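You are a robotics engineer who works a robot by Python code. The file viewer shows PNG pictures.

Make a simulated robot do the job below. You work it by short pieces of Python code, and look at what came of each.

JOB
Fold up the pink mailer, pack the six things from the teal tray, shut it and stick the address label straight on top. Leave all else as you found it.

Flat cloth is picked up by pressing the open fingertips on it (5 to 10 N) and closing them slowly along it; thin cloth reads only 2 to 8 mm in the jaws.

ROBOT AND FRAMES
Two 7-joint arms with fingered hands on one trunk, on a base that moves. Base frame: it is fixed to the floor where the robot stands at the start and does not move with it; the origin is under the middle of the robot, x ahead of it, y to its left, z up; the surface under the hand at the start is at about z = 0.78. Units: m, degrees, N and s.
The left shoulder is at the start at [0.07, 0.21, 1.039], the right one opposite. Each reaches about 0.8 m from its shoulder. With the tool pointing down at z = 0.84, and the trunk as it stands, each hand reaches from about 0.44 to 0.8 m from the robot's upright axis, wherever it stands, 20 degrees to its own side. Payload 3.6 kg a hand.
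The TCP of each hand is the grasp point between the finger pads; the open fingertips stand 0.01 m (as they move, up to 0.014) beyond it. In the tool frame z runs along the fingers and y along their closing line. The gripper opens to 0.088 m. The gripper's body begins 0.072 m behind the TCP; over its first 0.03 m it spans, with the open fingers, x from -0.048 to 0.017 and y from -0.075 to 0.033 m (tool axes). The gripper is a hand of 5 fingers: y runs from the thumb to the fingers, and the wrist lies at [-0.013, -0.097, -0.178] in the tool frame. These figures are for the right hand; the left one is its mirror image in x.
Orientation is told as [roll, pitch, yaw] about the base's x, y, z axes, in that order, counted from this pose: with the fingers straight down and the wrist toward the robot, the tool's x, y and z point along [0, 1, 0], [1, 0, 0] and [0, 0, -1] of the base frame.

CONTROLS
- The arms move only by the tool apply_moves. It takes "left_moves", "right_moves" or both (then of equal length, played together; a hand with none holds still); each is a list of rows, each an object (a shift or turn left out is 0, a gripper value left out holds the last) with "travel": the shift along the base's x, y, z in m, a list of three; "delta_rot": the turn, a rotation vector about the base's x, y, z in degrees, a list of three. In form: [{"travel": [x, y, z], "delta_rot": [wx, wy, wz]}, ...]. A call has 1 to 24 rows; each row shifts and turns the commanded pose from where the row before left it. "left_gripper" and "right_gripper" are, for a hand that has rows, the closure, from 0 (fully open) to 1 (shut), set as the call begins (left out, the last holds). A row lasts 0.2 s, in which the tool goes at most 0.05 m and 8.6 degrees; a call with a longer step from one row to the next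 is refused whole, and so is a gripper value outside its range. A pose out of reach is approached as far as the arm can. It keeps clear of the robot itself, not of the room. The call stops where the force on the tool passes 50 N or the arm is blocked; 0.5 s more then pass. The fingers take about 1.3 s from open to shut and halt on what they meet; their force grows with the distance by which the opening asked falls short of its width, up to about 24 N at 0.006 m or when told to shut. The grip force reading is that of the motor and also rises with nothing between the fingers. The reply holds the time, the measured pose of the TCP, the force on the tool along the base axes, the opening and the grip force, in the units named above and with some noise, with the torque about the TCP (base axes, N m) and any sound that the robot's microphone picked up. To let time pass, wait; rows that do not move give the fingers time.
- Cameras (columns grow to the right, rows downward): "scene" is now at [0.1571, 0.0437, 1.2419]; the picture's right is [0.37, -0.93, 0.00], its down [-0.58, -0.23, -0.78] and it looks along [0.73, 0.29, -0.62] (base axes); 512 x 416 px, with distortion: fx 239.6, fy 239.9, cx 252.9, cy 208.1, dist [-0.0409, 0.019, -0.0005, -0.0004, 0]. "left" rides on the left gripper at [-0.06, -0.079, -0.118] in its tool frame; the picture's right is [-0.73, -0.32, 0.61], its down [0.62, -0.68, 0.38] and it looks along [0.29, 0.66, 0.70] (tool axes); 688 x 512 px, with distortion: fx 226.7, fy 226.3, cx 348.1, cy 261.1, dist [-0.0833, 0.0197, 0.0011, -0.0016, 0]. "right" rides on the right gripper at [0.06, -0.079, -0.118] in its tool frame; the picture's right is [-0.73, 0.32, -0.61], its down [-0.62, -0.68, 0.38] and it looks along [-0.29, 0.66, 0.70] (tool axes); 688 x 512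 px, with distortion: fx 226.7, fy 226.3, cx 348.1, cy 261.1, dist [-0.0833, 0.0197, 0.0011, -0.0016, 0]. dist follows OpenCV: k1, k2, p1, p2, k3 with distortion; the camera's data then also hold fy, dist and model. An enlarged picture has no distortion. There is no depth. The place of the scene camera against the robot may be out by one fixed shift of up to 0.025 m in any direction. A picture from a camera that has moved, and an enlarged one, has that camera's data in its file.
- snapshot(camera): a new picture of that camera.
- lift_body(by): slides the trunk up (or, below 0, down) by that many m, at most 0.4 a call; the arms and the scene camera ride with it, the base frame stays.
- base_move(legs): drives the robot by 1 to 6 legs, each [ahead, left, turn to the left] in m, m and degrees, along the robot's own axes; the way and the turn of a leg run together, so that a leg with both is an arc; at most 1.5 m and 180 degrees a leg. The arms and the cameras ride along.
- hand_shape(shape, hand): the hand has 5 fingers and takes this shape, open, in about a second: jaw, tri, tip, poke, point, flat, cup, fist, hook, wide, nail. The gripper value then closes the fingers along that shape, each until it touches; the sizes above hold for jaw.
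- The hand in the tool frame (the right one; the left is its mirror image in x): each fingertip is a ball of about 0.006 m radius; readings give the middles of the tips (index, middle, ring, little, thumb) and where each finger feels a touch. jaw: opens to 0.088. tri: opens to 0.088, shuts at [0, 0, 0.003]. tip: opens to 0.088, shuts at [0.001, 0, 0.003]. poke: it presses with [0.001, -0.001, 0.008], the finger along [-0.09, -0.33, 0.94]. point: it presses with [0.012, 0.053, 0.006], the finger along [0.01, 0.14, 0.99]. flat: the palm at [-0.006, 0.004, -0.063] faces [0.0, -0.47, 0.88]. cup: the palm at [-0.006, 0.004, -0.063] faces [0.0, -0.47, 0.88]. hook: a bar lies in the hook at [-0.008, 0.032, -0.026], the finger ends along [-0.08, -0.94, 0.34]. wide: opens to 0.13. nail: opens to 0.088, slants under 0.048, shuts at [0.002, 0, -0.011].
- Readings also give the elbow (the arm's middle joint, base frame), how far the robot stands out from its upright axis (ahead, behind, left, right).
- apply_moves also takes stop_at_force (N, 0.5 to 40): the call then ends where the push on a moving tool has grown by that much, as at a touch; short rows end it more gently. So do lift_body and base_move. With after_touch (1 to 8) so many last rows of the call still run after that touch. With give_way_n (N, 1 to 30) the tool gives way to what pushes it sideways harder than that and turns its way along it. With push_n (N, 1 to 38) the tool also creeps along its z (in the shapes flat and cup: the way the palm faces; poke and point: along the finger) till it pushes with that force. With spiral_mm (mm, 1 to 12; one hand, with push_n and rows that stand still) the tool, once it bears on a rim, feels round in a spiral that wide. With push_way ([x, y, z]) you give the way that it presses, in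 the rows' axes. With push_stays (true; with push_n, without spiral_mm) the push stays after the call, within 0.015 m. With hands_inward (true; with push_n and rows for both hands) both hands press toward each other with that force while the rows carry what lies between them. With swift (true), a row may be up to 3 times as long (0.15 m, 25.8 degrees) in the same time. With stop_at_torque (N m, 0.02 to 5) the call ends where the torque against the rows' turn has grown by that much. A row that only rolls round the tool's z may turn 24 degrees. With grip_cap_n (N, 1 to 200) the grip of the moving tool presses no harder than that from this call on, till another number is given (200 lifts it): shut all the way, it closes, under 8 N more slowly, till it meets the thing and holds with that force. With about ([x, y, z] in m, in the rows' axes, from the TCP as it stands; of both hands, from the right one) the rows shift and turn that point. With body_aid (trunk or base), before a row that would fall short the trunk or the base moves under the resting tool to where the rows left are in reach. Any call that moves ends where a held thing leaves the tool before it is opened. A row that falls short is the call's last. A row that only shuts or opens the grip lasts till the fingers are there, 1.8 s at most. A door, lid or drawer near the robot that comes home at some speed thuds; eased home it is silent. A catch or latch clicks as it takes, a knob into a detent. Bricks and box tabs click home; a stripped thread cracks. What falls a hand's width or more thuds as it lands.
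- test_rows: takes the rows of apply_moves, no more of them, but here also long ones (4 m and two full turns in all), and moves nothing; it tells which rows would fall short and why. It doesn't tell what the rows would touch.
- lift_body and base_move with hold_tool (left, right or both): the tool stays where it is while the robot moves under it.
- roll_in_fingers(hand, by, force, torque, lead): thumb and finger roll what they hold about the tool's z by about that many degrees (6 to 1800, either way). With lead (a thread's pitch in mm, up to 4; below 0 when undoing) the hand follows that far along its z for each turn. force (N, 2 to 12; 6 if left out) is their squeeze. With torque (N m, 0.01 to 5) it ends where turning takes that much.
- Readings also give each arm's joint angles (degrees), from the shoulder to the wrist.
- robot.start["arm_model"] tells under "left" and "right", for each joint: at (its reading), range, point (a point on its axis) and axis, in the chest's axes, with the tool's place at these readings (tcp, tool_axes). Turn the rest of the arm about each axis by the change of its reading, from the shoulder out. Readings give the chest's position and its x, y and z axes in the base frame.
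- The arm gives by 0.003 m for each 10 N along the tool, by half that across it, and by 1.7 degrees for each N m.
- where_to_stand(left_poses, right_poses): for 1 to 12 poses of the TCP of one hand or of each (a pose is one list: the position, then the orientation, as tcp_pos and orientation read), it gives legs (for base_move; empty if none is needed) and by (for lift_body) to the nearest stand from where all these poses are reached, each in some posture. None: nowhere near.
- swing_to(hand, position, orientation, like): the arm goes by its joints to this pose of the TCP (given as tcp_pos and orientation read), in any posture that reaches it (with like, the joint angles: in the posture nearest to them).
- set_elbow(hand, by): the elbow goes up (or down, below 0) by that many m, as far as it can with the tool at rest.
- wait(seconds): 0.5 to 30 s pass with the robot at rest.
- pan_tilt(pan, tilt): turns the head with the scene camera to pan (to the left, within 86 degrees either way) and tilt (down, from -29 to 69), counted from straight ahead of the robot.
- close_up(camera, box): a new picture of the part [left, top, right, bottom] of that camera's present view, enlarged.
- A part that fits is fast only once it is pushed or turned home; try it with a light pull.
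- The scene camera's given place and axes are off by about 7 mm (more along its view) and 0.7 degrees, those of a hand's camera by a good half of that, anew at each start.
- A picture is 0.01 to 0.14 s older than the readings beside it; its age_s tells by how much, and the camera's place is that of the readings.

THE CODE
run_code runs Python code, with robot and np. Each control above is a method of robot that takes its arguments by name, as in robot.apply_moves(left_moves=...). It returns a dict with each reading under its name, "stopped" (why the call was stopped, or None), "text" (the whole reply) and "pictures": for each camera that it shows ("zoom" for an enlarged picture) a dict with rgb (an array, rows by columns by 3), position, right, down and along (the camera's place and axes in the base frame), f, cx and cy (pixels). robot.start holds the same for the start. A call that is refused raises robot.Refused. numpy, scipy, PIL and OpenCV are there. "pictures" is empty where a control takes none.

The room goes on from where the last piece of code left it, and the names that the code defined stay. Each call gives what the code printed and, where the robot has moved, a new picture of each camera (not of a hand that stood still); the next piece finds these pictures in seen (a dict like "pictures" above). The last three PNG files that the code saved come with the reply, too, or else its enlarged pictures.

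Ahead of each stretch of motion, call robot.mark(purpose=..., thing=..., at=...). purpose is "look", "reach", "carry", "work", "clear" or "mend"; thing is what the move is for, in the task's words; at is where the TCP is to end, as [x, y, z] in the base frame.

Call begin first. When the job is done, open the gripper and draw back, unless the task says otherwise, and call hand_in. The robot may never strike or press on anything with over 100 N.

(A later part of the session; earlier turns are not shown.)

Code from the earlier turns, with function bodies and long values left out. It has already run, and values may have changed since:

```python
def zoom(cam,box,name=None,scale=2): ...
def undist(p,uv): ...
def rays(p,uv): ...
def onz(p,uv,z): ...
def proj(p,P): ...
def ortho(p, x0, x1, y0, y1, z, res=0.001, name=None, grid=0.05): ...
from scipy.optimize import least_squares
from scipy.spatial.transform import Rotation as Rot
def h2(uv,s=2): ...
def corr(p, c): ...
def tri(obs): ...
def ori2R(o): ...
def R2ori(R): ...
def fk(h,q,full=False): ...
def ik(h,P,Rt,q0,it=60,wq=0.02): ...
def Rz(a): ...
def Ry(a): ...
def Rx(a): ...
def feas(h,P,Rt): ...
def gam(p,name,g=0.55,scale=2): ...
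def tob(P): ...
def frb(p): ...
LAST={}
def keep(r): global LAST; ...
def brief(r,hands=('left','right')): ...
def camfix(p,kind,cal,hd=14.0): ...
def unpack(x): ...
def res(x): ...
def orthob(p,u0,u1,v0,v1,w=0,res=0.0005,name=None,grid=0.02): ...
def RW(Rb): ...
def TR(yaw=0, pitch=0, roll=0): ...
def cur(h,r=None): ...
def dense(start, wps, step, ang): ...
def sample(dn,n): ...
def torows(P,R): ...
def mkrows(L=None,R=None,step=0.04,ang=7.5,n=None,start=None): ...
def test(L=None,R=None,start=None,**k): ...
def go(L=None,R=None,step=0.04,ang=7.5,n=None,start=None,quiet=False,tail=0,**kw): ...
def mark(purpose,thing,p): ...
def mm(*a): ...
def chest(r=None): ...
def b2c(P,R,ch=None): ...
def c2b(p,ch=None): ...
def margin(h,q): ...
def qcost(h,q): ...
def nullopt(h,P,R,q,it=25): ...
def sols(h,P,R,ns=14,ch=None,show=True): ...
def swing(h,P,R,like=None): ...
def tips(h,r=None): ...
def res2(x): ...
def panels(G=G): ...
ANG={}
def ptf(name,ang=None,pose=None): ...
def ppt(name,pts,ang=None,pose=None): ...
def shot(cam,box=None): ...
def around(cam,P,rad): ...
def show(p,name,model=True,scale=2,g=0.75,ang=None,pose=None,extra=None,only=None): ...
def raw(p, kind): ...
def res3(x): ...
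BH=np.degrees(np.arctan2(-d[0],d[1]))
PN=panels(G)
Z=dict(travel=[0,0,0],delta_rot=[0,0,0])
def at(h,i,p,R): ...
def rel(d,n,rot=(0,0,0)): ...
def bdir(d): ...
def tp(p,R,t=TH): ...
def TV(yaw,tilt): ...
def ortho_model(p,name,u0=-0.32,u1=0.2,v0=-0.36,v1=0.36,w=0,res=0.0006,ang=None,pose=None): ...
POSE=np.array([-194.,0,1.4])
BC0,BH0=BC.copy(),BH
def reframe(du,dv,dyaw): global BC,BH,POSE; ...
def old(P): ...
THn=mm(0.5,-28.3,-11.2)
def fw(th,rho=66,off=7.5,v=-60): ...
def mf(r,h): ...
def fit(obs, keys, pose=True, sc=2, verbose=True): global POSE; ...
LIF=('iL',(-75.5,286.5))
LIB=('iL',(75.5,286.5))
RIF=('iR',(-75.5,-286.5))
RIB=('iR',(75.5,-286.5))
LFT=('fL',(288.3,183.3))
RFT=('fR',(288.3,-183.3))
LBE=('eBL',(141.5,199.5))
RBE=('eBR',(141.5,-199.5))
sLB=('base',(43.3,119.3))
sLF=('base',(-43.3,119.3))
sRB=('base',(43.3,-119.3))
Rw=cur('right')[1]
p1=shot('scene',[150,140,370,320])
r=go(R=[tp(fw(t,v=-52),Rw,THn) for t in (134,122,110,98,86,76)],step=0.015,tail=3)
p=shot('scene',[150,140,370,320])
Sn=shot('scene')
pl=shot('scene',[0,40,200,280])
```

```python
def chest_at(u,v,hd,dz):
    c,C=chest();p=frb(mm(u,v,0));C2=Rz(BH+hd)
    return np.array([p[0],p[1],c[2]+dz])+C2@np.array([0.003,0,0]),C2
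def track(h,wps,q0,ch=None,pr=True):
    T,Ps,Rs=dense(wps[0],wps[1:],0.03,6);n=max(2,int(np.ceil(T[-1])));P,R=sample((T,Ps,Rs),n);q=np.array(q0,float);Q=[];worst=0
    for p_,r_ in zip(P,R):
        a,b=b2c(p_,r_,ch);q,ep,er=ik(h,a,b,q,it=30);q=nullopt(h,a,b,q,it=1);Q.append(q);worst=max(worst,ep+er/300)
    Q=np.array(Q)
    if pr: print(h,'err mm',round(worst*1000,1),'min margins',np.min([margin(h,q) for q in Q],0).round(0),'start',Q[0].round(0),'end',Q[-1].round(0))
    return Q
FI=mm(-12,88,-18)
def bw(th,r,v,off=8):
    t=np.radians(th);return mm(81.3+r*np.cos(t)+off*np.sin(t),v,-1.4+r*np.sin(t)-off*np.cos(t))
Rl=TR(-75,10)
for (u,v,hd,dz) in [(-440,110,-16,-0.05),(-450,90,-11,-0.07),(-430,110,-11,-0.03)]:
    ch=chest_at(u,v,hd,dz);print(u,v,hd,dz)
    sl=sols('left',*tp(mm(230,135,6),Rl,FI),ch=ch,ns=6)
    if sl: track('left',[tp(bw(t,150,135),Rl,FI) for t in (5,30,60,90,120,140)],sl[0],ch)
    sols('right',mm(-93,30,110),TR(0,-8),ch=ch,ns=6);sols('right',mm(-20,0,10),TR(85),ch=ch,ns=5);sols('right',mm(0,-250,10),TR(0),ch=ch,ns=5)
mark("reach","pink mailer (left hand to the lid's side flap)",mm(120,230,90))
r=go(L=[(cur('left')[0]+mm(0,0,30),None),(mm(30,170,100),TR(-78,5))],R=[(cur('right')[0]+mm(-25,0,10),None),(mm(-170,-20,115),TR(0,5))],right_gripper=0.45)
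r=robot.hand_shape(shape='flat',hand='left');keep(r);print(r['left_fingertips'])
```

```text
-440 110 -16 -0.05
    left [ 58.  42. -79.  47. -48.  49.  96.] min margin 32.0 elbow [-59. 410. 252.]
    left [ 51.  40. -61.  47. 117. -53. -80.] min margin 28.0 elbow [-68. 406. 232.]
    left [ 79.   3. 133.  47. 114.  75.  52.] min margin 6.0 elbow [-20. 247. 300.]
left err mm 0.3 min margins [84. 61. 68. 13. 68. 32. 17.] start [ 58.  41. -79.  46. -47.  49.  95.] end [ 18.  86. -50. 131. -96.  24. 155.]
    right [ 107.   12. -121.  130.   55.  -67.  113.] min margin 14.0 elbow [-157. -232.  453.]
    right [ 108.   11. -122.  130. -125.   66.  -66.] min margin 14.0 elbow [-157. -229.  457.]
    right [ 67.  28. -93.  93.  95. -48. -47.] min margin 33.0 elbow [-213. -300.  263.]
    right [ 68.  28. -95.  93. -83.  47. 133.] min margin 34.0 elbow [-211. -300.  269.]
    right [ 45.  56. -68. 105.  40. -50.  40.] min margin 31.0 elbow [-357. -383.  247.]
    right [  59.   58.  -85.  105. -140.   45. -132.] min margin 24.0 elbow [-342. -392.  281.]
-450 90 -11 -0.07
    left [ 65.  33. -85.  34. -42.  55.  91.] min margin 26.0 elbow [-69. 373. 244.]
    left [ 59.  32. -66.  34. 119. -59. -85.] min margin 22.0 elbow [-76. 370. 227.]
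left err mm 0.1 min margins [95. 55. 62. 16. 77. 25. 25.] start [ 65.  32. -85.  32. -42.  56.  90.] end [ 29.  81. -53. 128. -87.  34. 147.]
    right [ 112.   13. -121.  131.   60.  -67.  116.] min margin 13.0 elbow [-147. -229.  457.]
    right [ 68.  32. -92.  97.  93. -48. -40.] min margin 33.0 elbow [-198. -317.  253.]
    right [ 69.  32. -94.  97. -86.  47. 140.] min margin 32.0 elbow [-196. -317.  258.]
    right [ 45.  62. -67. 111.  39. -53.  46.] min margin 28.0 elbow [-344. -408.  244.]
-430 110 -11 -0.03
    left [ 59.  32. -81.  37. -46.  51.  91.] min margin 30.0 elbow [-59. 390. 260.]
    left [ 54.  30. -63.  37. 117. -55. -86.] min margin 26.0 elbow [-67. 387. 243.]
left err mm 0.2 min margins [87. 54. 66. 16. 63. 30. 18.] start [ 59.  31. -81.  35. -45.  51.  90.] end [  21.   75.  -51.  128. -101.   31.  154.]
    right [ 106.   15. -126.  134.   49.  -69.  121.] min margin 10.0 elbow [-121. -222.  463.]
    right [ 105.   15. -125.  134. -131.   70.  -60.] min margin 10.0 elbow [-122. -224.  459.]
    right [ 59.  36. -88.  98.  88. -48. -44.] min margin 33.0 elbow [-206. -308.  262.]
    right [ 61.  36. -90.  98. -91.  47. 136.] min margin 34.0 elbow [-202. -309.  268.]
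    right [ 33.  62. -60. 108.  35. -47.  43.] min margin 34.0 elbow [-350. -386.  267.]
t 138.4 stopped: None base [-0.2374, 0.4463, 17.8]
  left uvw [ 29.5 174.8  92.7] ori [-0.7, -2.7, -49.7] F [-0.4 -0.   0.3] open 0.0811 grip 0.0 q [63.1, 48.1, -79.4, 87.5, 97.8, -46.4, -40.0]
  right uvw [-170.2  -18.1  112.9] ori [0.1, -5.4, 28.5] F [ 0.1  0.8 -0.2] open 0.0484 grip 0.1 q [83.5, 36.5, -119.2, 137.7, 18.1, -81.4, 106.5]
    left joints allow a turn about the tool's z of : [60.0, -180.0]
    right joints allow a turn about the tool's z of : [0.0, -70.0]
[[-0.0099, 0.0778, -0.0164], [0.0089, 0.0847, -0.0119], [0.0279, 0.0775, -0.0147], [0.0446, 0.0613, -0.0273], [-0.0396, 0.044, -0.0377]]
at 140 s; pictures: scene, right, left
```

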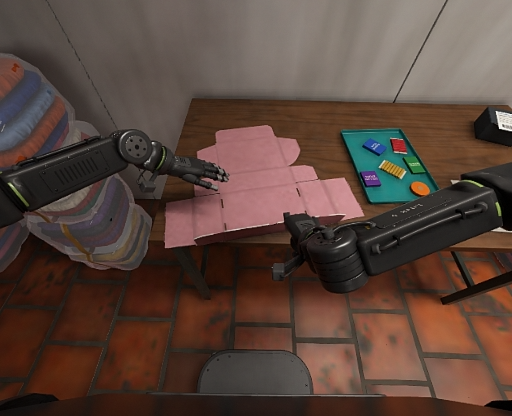

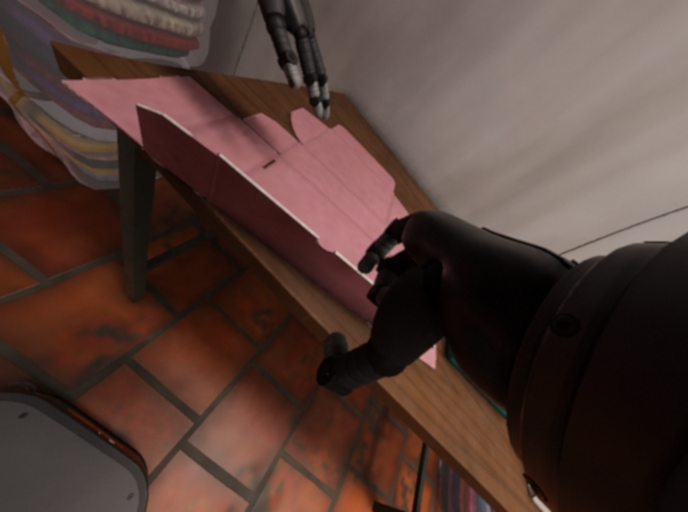

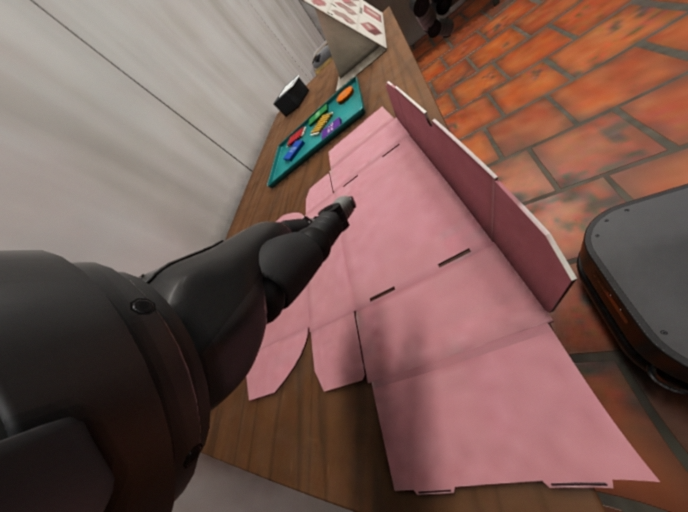

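```python
FI=mm(-9.9,77.8,-16.4)
def Lpose(t,r=None,v=151):
    yaw=np.interp(t,[0,10,50],[-58,-58,-86]);r=r or np.interp(t,[0,10,50],[146,146,160])
    return tp(bw(t,r,v,0),TR(yaw,10),FI)
def Rpin(w,roll,v=30,pit=-5): return (mm(-92,v,w),Rx(roll)@TR(0,pit))
def best(h,P,R,ch,q0):
    a,b=b2c(P,R,ch);q,ep,er=ik(h,a,b,q0,it=60)
    if ep>0.001 or er>0.5: return None
    return nullopt(h,a,b,q,it=12)
for (u,v,hd,dz) in [(-450,130,-20,-0.02),(-440,160,-28,0.0),(-460,160,-28,-0.04),(-430,120,-28,0.02),(-470,200,-35,-0.02)]:
    ch=chest_at(u,v,hd,dz);print(u,v,hd,dz)
    o=[]
    for nm,h,(P,R),q0 in [('L0','left',Lpose(2),[55,40,-70,50,90,-50,-50]),('L30','left',Lpose(30),[55,40,-70,50,90,-50,-60]),('L90','left',Lpose(90),[45,60,-60,100,90,-40,-40]),('L148','left',Lpose(148),[20,80,-50,125,80,-25,-25]),
        ('Rlo','right',Rpin(50,35),[40,45,-70,125,20,-50,40]),('Rhi','right',Rpin(110,40),[40,45,-70,125,20,-50,40]),('Rhi0','right',Rpin(110,0),[80,30,-100,125,40,-60,80]),('Rb','right',(mm(-20,0,10),TR(85)),[67,28,-93,93,95,-48,-47]),('Rf','right',(mm(0,-250,10),TR(0)),[45,56,-68,105,40,-50,40])]:
        q=best(h,P,R,ch,q0);o.append(nm+(' none' if q is None else ' %d(j%d)'%(margin(h,q).min(),margin(h,q).argmin()+1)))
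    print('  ',', '.join(o))
```

```text
-450 130 -20 -0.02
   L0 45(j6), L30 32(j6), L90 28(j6), L148 20(j4), Rlo 24(j4), Rhi 18(j4), Rhi0 13(j6), Rb 30(j6), Rf 35(j6)
-440 160 -28 0.0
   L0 51(j6), L30 38(j6), L90 35(j4), L148 16(j4), Rlo 31(j4), Rhi 25(j4), Rhi0 13(j6), Rb 29(j6), Rf 39(j6)
-460 160 -28 -0.04
   L0 47(j6), L30 33(j6), L90 31(j6), L148 14(j4), Rlo 30(j4), Rhi 25(j4), Rhi0 17(j6), Rb 25(j6), Rf 36(j6)
-430 120 -28 0.02
   L0 51(j6), L30 37(j6), L90 33(j5), L148 15(j5), Rlo 32(j4), Rhi 25(j4), Rhi0 9(j6), Rb 30(j6), Rf 38(j6)
-470 200 -35 -0.02
   L0 51(j6), L30 36(j6), L90 36(j4), L148 15(j4), Rlo 39(j6), Rhi 37(j4), Rhi0 18(j6), Rb 19(j6), Rf 39(j6)
at 140 s; pictures: none, as the robot has not moved
```

```python
def drive(u,v,hd,**kw):
    x,y,h=LAST['robot x, y, heading'];dh=BH+hd-h
    d=(frb(mm(u,v,0))-np.array([x,y,0]))@Rz(h+dh/2)
    if abs(dh)>0.5: d=d*(np.radians(dh)/2)/np.sin(np.radians(dh)/2)
    r=robot.base_move(legs=[[float(d[0]),float(d[1]),float(dh)]],**kw);keep(r)
    x,y,h=LAST['robot x, y, heading'];print('robot at',(tob([x,y,0])[:2]*1000).round(0),round(h-BH,1),r['stopped']);return r
mark("reach","pink mailer (front wall to lift the blank, left hand to the lid's flap)",mm(-90,30,51))
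r=robot.hand_shape(shape='jaw',hand='right');keep(r)
r=drive(-440,160,-28);brief(r)
Rp=Rx(25)@TR(0,5)
Lpre=tp(mm(186,212,30),TR(-58,10),FI)
L=[tp(mm(150,190,80),TR(-70,8),FI),Lpre]
R=[(mm(-100,15,105),Rp),(mm(-90.5,30,52),Rp,0.6)]
test(L=L,R=R)
show(shot('scene',[120,130,400,340]),'a.png')
```

```text
robot at [-438.  160.] -27.6 None
t 142.4 stopped: None base [-0.1697, 0.5264, 1.0]
  left uvw [114.8  48.1  91.7] ori [-0.7, -2.8, -66.5] F [0.1 0.2 0. ] open 0.0 grip 0.1 q [63.1, 48.1, -79.3, 87.4, 97.9, -46.5, -40.1]
  right uvw [-131.   -79.7  111.3] ori [0.1, -5.2, 11.6] F [-0.5  0.5  0. ] open 0.0873 grip 0.0 q [83.5, 36.5, -119.2, 137.6, 18.4, -81.3, 106.3]
every row is in reach
left fingertips at the last pose, as now bent (base frame): [[0.356, 0.868, 0.819], [0.373, 0.881, 0.815], [0.375, 0.901, 0.818], [0.366, 0.927, 0.824], [0.312, 0.866, 0.83]]
right fingertips at the last pose, as now bent (base frame): [[0.239, 0.604, 0.839], [0.247, 0.594, 0.833], [0.253, 0.582, 0.83], [0.259, 0.564, 0.839], [0.154, 0.556, 0.831]]
at 142 s; pictures: scene, right, left, a.png
```

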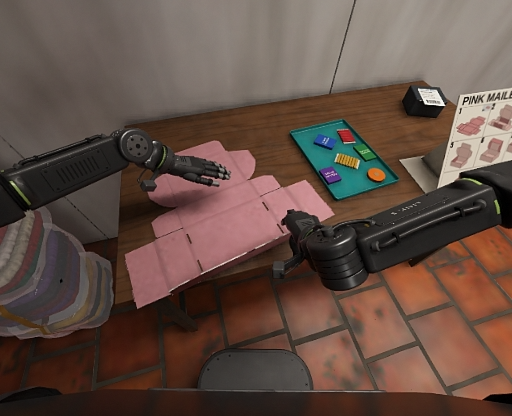

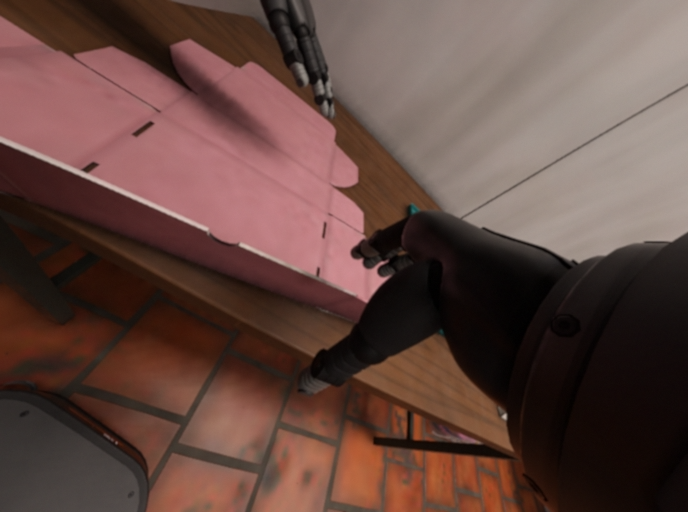

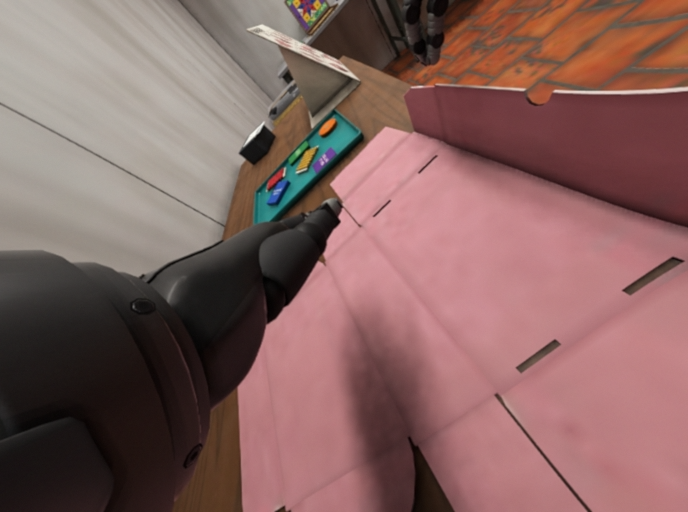

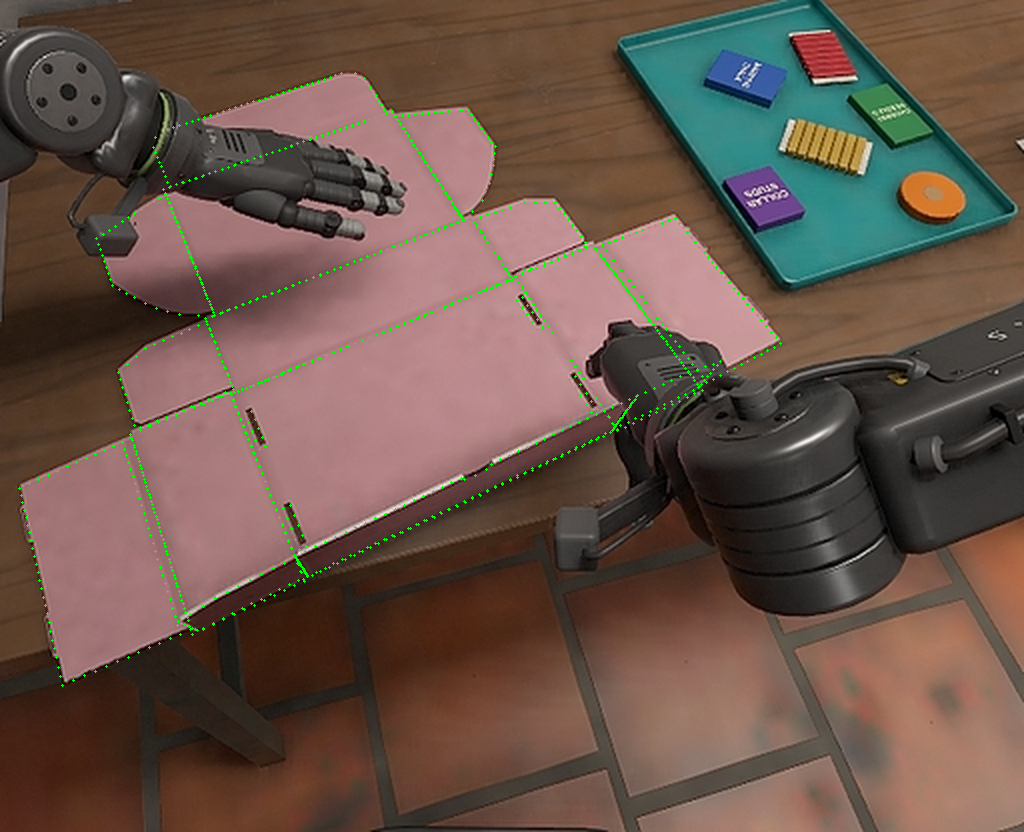

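```python
L=[tp(mm(150,190,80),TR(-70,8),FI),tp(mm(186,212,30),TR(-58,10),FI),tp(mm(190,206,9),TR(-58,10),FI)+(0.5,)]
R=[(mm(-100,25,105),Rp),(mm(-91.5,40,52),Rp,0.6)]
r=go(L=L,R=R,right_gripper=0.45)
r=robot.apply_moves(right_moves=[Z],right_gripper=1.0,grip_cap_n=14);brief(r,['right'])
mark("work","pink mailer (lift it by the front wall)",mm(-89,40,112))
Rp2=Rx(5)@Ry(6)@Rp
r=go(R=[(mm(-87,36,112),Rp2)],step=0.012,tail=3);print(mf(r,'right'))
show(shot('left',[250,50,688,500]),'a.png',model=False,scale=1.5)
show(shot('scene',[120,130,400,340]),'b.png')
```

```text
t 145.7 stopped: None base [-0.1697, 0.5264, 1.0]
  left uvw [157.7 274.7 -19.4] ori [-0.3, -10.0, -29.4] F [-0.7 -0.5 -0.3] open 0.0 grip 0.1 q [31.9, 70.9, -70.8, 85.1, 131.0, -12.1, -66.3]
  right uvw [-92.7  37.4  52.7] ori [25.1, -4.6, 26.6] F [ 0.1 -0.7  0.4] open 0.0476 grip 0.0 q [67.7, 30.9, -114.2, 120.0, 5.0, -46.0, 108.6]
    left joints allow a turn about the tool's z of : [140.0, 0.0]
    right joints allow a turn about the tool's z of : [90.0, -330.0]
t 148.4 stopped: None base [-0.1697, 0.5264, 1.0]
  right uvw [-92.7  37.5  53. ] ori [24.9, -4.8, 26.8] F [ 0.5 -0.3  1.2] open 0.0 grip 14.1 q [67.9, 30.9, -114.3, 120.0, 5.0, -45.8, 108.4]
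    left_mean force : [-0.06, -0.1, -0.01]
    right_mean force : [-0.04, 0.09, 0.33]
    right_touch : [[0.0043, -0.002, 0.003], [-0.0109, -0.0005, 0.0032], [-0.023, -0.0008, 0.0006], [-0.0355, -0.0014, -0.0091], [-0.0004, -0.005, 0.0018]]
    right joints allow a turn about the tool's z of : [90.0, -330.0]
t 150.4 stopped: None base [-0.1697, 0.5264, 1.0]
  right uvw [-85.6  37.2 112.4] ori [29.9, 1.8, 26.4] F [ 0.3 -0.5 -1.3] open 0.0 grip 14.0 q [80.3, 31.6, -113.6, 123.9, 24.9, -41.4, 107.3]
    left_mean force : [-0.08, 0.28, -0.07]
    right_mean force : [-0.05, 0.07, -0.45]
    right_touch : [[0.0096, -0.0031, 0.0035], [-0.0087, -0.0023, 0.0033], [-0.0227, -0.0034, 0.0007], [-0.0347, -0.004, -0.0103], [0.0019, -0.0049, 0.0013]]
    right joints allow a turn about the tool's z of : [160.0, -350.0]
[-0.01  0.09 -0.45]
at 150 s; pictures: scene, right, left, a.png, b.png
```

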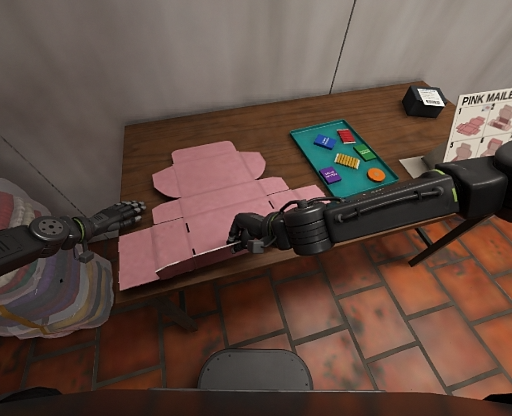

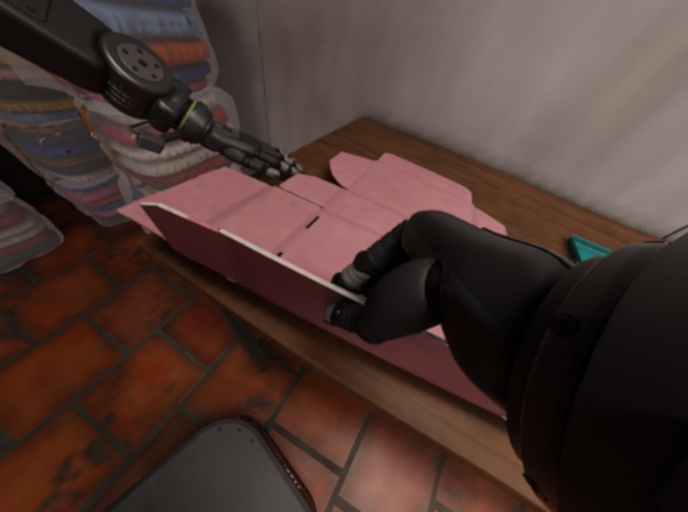

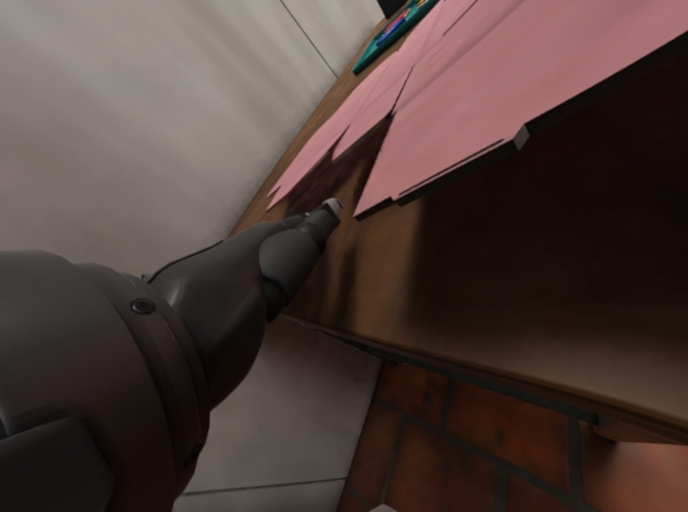

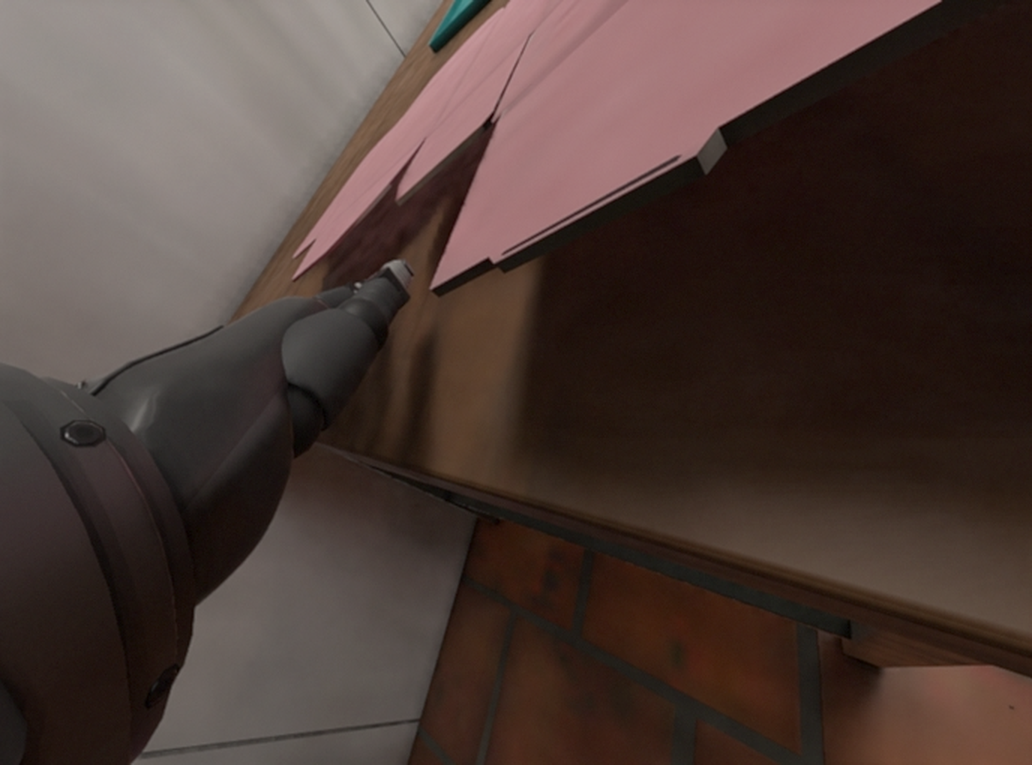

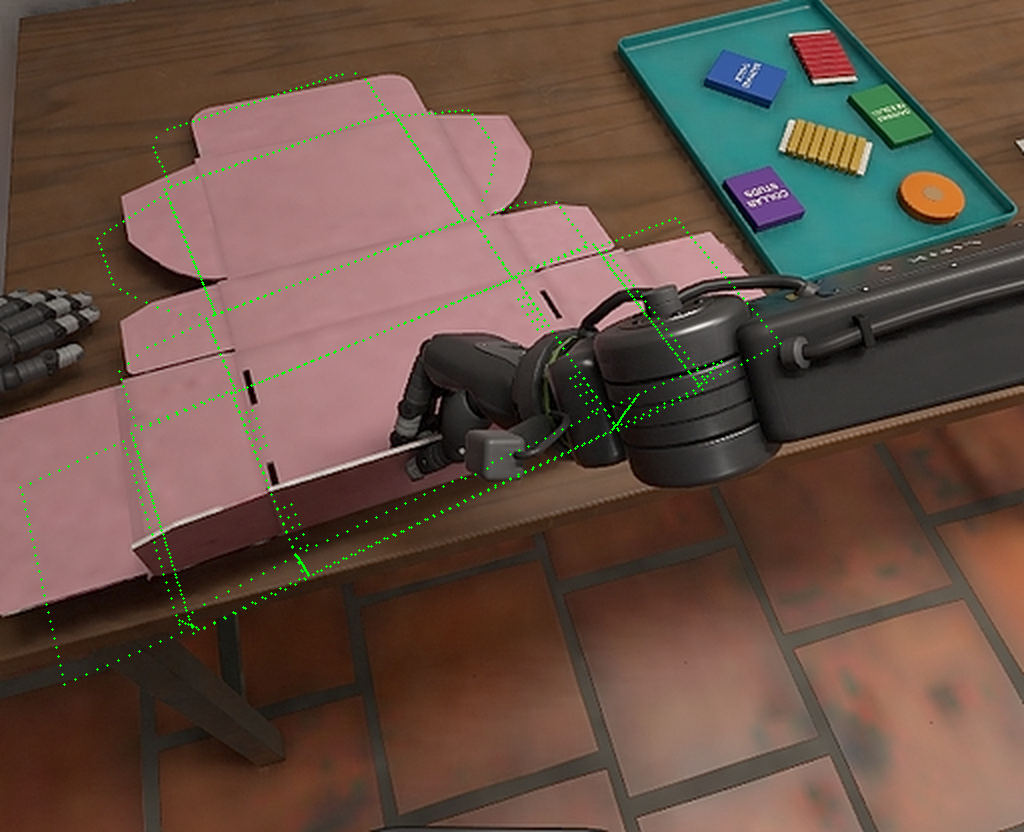

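```python
def ptf(name,ang=None,pose=None):
    ang=ANG if ang is None else ang;pose=POSE if pose is None else pose
    par,hp,ax,_=PN[name]
    if par is None:
        if len(pose)==3: return Rz(pose[2]),np.array([pose[0],pose[1],0.])
        return Rz(pose[2])@Ry(pose[5])@Rx(pose[4]),np.array([pose[0],pose[1],pose[3]])
    R,t=ptf(par,ang,pose)
    if hp is None: return R,t
    Ri=Rot.from_rotvec(np.array([ax[0],ax[1],0.])*np.radians(ang.get(name,0))).as_matrix();p=np.array([hp[0],hp[1],-1.3])
    return R@Ri,t+R@(p-Ri@p)
def fit(obs,keys,pose=True,sc=2,verbose=True,dof=3,prior=0.01):
    global POSE
    P0=np.r_[POSE,np.zeros(3)][:dof];A0=np.array([ANG.get(k,0) for k in keys],float)
    def un(x):
        a=dict(ANG);a.update(dict(zip(keys,x[dof:])));return (x[:dof] if pose else P0),a
    def f(x):
        po,a=un(x);o=[]
        for ob in obs:
            p,n,q,uv=ob[:4];o+=list(proj(p,frb(ppt(n,[q],a,po)))[0]-h2(uv,ob[4] if len(ob)>4 else sc))
        return np.r_[o,(x[:dof]-P0)*1e-3,(x[dof:]-A0)*prior]
    s=least_squares(f,np.r_[P0,A0])
    po,a=un(s.x);POSE=np.array(po);ANG.update(a)
    if verbose: print('pose',POSE.round(1),{k:round(float(ANG[k]),1) for k in keys},'rms px',np.sqrt(np.mean(s.fun[:2*len(obs)]**2)).round(2))
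p=shot('scene',[120,130,400,340]);pl=shot('left',[250,50,688,500]);ANG.update(eFL=0,eFR=0)
fit([(p,*LFT,(122,198)),(p,*RFT,(510,115)),(p,*RBE,(590,207)),(p,*LBE,(120,322)),(p,*RIB,(710,232)),(p,*sLB,(250,386)),(p,*sRB,(549,304)),(p,'eFL',(-141,199.5,-1.4),(133,548)),(p,'F',(-159,122.8,-1.4),(268,486)),(p,'lid',(319,115),(196,160)),(p,'lid',(319,-115),(430,110)),
 (pl,*LFT,(292,277),1.5),(pl,*LIB,(431,290),1.5),(pl,*LBE,(397,200),1.5)],['F','B','lid','oL'],dof=6,prior=0.1)
for n,q in [('fL',(229.5,183.3)),('fL',(288,183.3)),('fL',(208,170)),('fL',(189,156)),('eBL',(141.5,199.5)),('eBL',(153.5,174)),('B',(160,115)),('iL',(75.5,286.5)),('iR',(75.5,-286.5))]: print(n,q,(ppt(n,[q])*1000).round(0))
print((tips('left')*1000).round(0))
show(p,'b.png')
```

```text
pose [-5.7 -2.8 -5.8 42.2  3.7  5.6] {'F': 83.0, 'B': -2.1, 'lid': 3.5, 'oL': -0.7} rms px 0.77
fL (229.5, 183.3) [[241. 156.  30.]]
fL (288, 183.3) [[299. 150.  26.]]
fL (208, 170) [[218. 145.  31.]]
fL (189, 156) [[198. 133.  32.]]
eBL (141.5, 199.5) [[156. 181.  39.]]
eBL (153.5, 174) [[165. 154.  36.]]
B (160, 115) [[165.  95.  31.]]
iL (75.5, 286.5) [[100. 274.  51.]]
iR (75.5, -286.5) [[  38. -295.   16.]]
[[190. 205.  16.]
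 [211. 208.  12.]
 [223. 224.  14.]
 [228. 249.  23.]
 [150. 223.  28.]]
at 150 s; pictures: b.png
```

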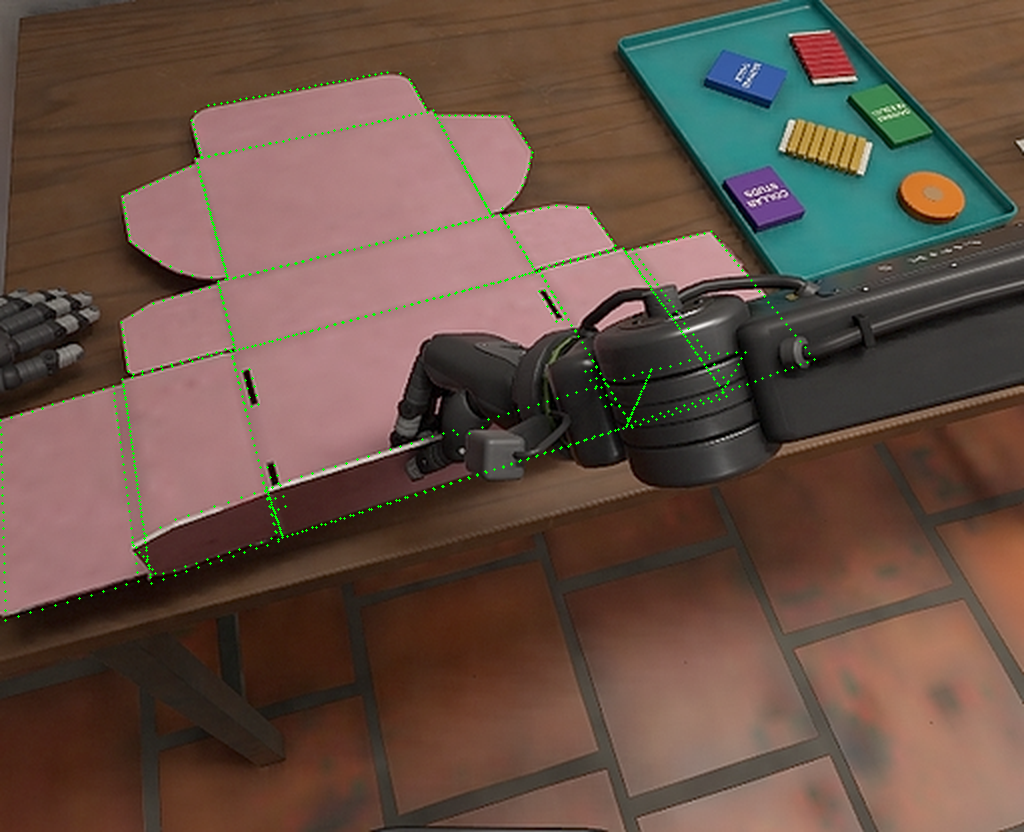

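```python
print(LAST['left_fingertips'])
FI=np.array(LAST['left_fingertips'][0]);FI[0]=-0.0099
tgt=ppt('fL',[(242,152)])[0];tgt[2]=0.0085;print(tgt)
Rl0=TR(-72,10)
L=[tp(mm(228,178,9),TR(-68,10),FI),tp(tgt,Rl0,FI)]
test(L=L)
mark("reach","pink mailer (fingers under the lid's flap)",L[-1][0])
r=go(L=L,step=0.015);print((tips('left')*1000).round(0))
show(shot('scene',[120,130,400,340]),'b.png',model=False,extra=tips('left'))
show(shot('right',[200,100,420,260]),'a.png',model=False,scale=1.5)
```

```text
[[-0.0097, 0.0817, -0.022], [0.0098, 0.0885, -0.0165], [0.0281, 0.0822, -0.0197], [0.0455, 0.0655, -0.0321], [-0.0339, 0.0473, -0.0398]]
[0.25009842 0.12359501 0.0085    ]
every row is in reach
left fingertips at the last pose, as now bent (base frame): [[0.454, 0.823, 0.79], [0.473, 0.831, 0.786], [0.48, 0.85, 0.789], [0.479, 0.876, 0.798], [0.41, 0.831, 0.802]]
t 152.7 stopped: None base [-0.1697, 0.5264, 1.0]
  left uvw [237.4 199.3 -28.1] ori [0.0, -9.9, -43.3] F [-0.7  0.4  0.3] open 0.0 grip 0.1 q [44.2, 46.5, -63.9, 49.0, 126.1, -39.7, -80.3]
    right_touch : [[0.005, -0.0025, 0.0031], [-0.0096, -0.0028, 0.0032], [-0.0233, -0.0018, -0.0002], [-0.0358, -0.0045, -0.0103], [-0.0013, -0.0052, 0.0022]]
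    left joints allow a turn about the tool's z of : [20.0, -20.0]
[[252. 123.   8.]
 [273. 122.   3.]
 [288. 134.   5.]
 [299. 157.  15.]
 [218. 151.  19.]]
at 153 s; pictures: scene, left, b.png, a.png
```

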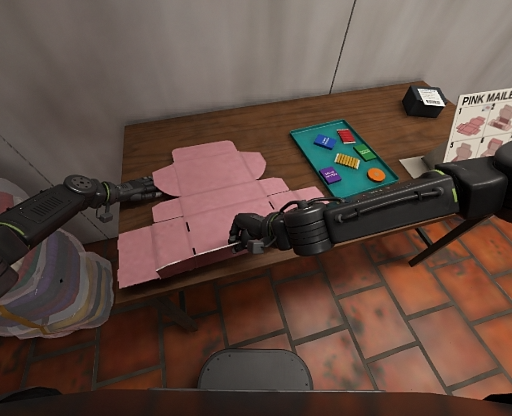

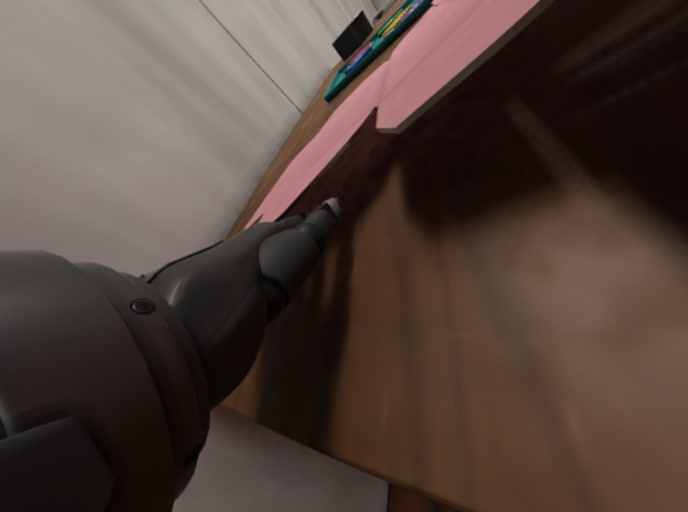

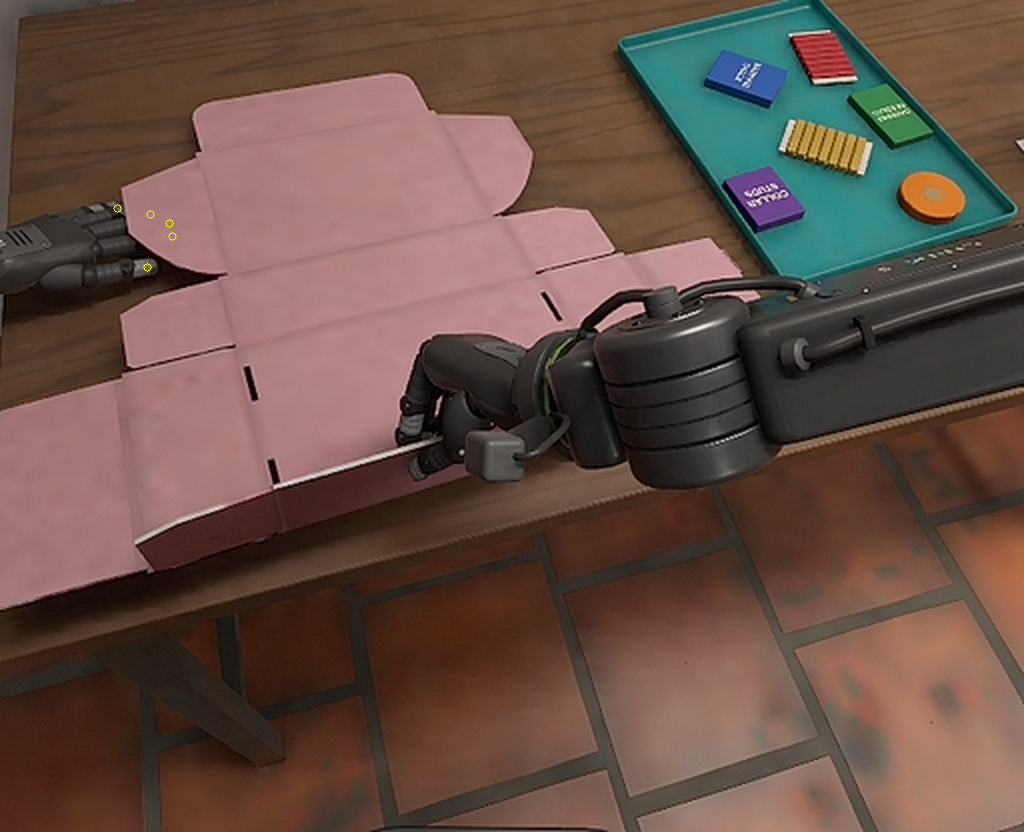

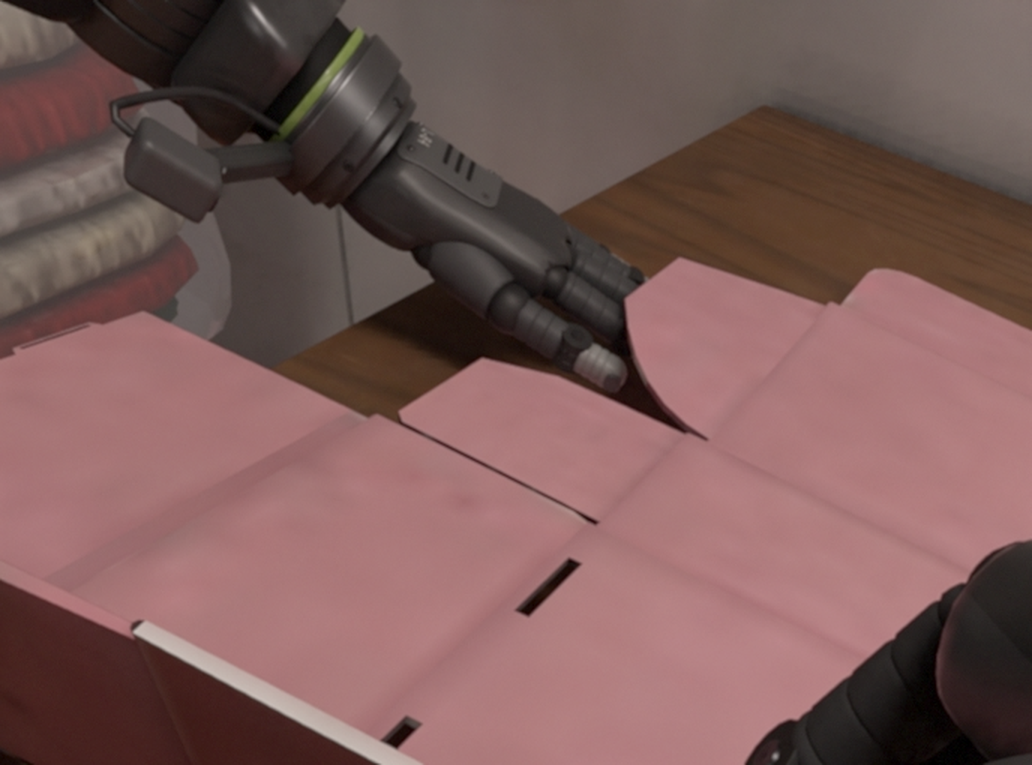

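```python
mark("work","pink mailer (set the front edge down)",mm(-90,39,54))
r=go(R=[(mm(-90,39,54),Rx(2)@Ry(-5)@Rp)],step=0.015);
reframe(-5,-1,-5.8);ANG.update(B=0,lid=0,oL=0,F=79)
mark("reach","pink mailer (hold the floor panel down)",mm(-15,10,30))
r=robot.apply_moves(right_moves=[Z]*2,right_gripper=0.0);keep(r)
c=cur('right')
r=go(R=[(c[0]+mm(0,-8,48),Rz(10)@c[1]),(mm(-45,15,105),TR(55,0,0)),(mm(-15,10,70),TR(85)),(mm(-15,10,38),TR(85))])
p=shot('scene',[120,130,400,340]);show(p,'b.png',extra=tips('left'))
```

```text
t 154.2 stopped: None base [-0.1697, 0.5264, 1.0]
  right uvw [-90.1  39.   54.6] ori [26.8, -8.8, 26.3] F [ 1.  -0.2  0.1] open 0.0 grip 13.5 q [64.2, 32.3, -112.6, 120.0, -2.8, -44.9, 110.7]
    left_touch : [[-0.009, 0.0725, -0.0299], [0.0085, 0.0876, -0.0096], None, None, None]
    right_touch : [[0.0032, 0.0002, 0.0045], [-0.009, -0.0012, 0.0033], [-0.022, -0.0014, 0.0017], None, [-0.0011, -0.0036, 0.0024]]
    right joints allow a turn about the tool's z of : [80.0, -320.0]
t 162.9 stopped: None base [-0.1697, 0.5264, 1.0]
  right uvw [-14.3   9.5  36.7] ori [0.4, -0.4, 107.8] F [-0.4 -0.1  0.2] open 0.0815 grip 0.0 q [94.9, 1.0, -142.5, 79.7, -2.4, 25.3, 81.1]
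    right joints allow a turn about the tool's z of : [170.0, -60.0]
at 164 s; pictures: scene, right, left, b.png
```

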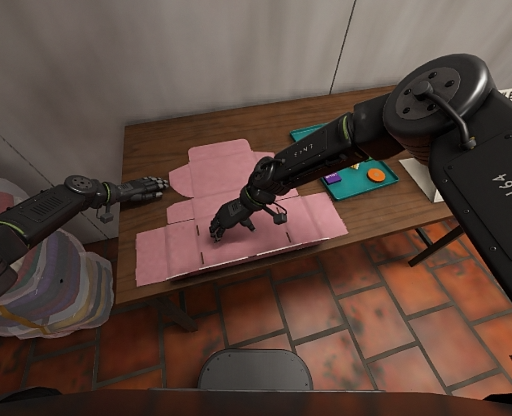

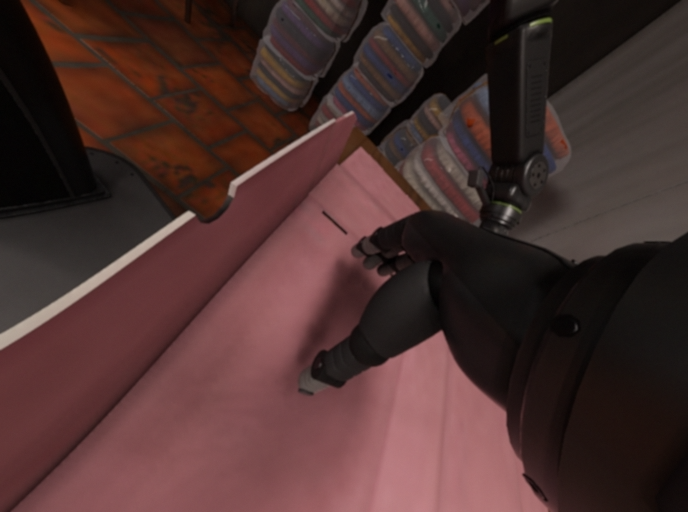

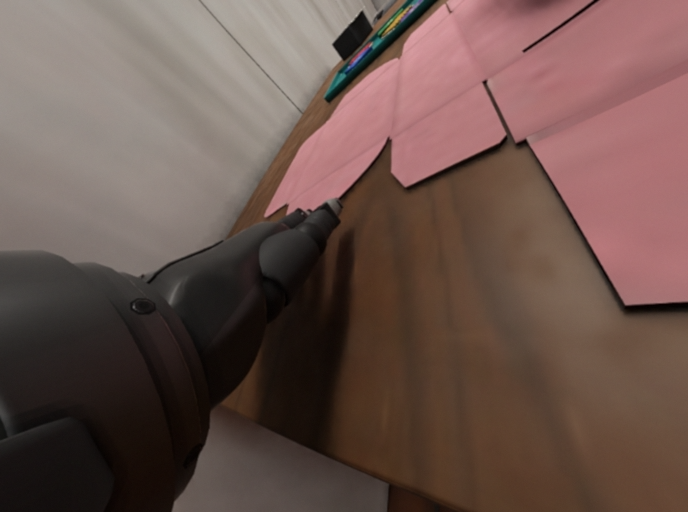

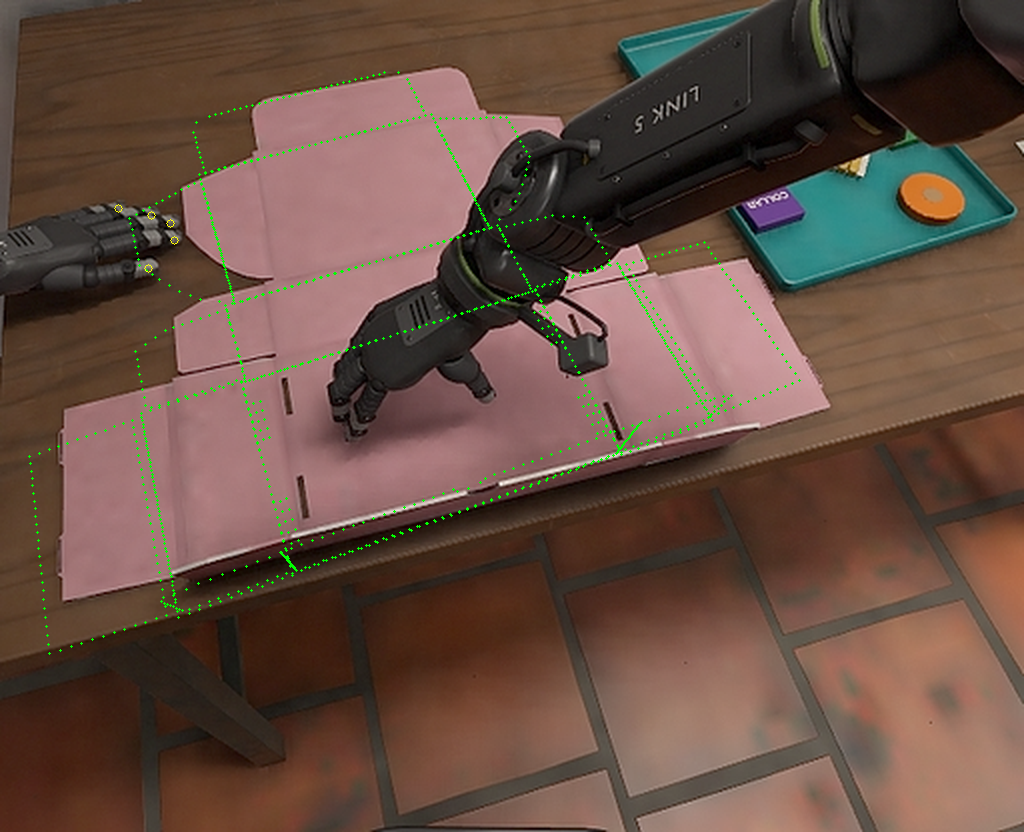

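```python
fit([(p,*LFT,(182,188)),(p,*LBE,(174,318)),(p,*RIB,(751,258)),(p,*RIF,(830,406)),(p,*LIF,(62,600)),(p,*LIB,(65,409)),(p,*sLB,(287,396)),(p,*sLF,(303,497)),(p,'eFL',(-141,199.5,-1.4),(174,571)),(p,'F',(-159,122.8,-1.4),(292,533)),(p,'eFR',(-141,-199.5,-1.4),(760,427))],['F'])
reframe(*POSE)
print('box in old',old([0,0,0]),BH-BH0)
x,y,h=LAST['robot x, y, heading'];print('robot at',(tob([x,y,0])[:2]*1000).round(0),round(h-BH,1))
print((tips('left')*1000).round(0))
show(p,'b.png',extra=tips('left'))
for nm,P,R in [('pinch',mm(-93,20,52),Rx(25)@TR(5,5)),('pinch moved',mm(-150,40,112),Rx(30)@TR(5,0)),('hold',mm(-65,50,10),TR(30))]:
    print(nm);sols('right',P,R,ns=8)
```

```text
pose [  0.3 -19.   -6.3] {'F': 74.9} rms px 0.79
box in old [-0.14515244 -0.03389756  0.        ] 1.5310094097939402
robot at [-460.   86.] -15.5
[[222. 194.   5.]
 [243. 196.   4.]
 [256. 212.   6.]
 [262. 237.  15.]
 [183. 214.  20.]]
pinch
    right [ 29.  35. -75. 122.   7. -54.  76.] min margin 22.0 elbow [-358. -320.  197.]
pinch moved
    right [ 42.  39. -86. 137.  11. -62.  89.] min margin 7.0 elbow [-328. -347.  238.]
hold
    right [ 51.  21. -93. 106.  21. -58.  52.] min margin 23.0 elbow [-251. -277.  237.]
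    right [  60.   20. -104.  106. -158.   55. -118.] min margin 6.0 elbow [-223. -278.  272.]
at 164 s; pictures: b.png
```

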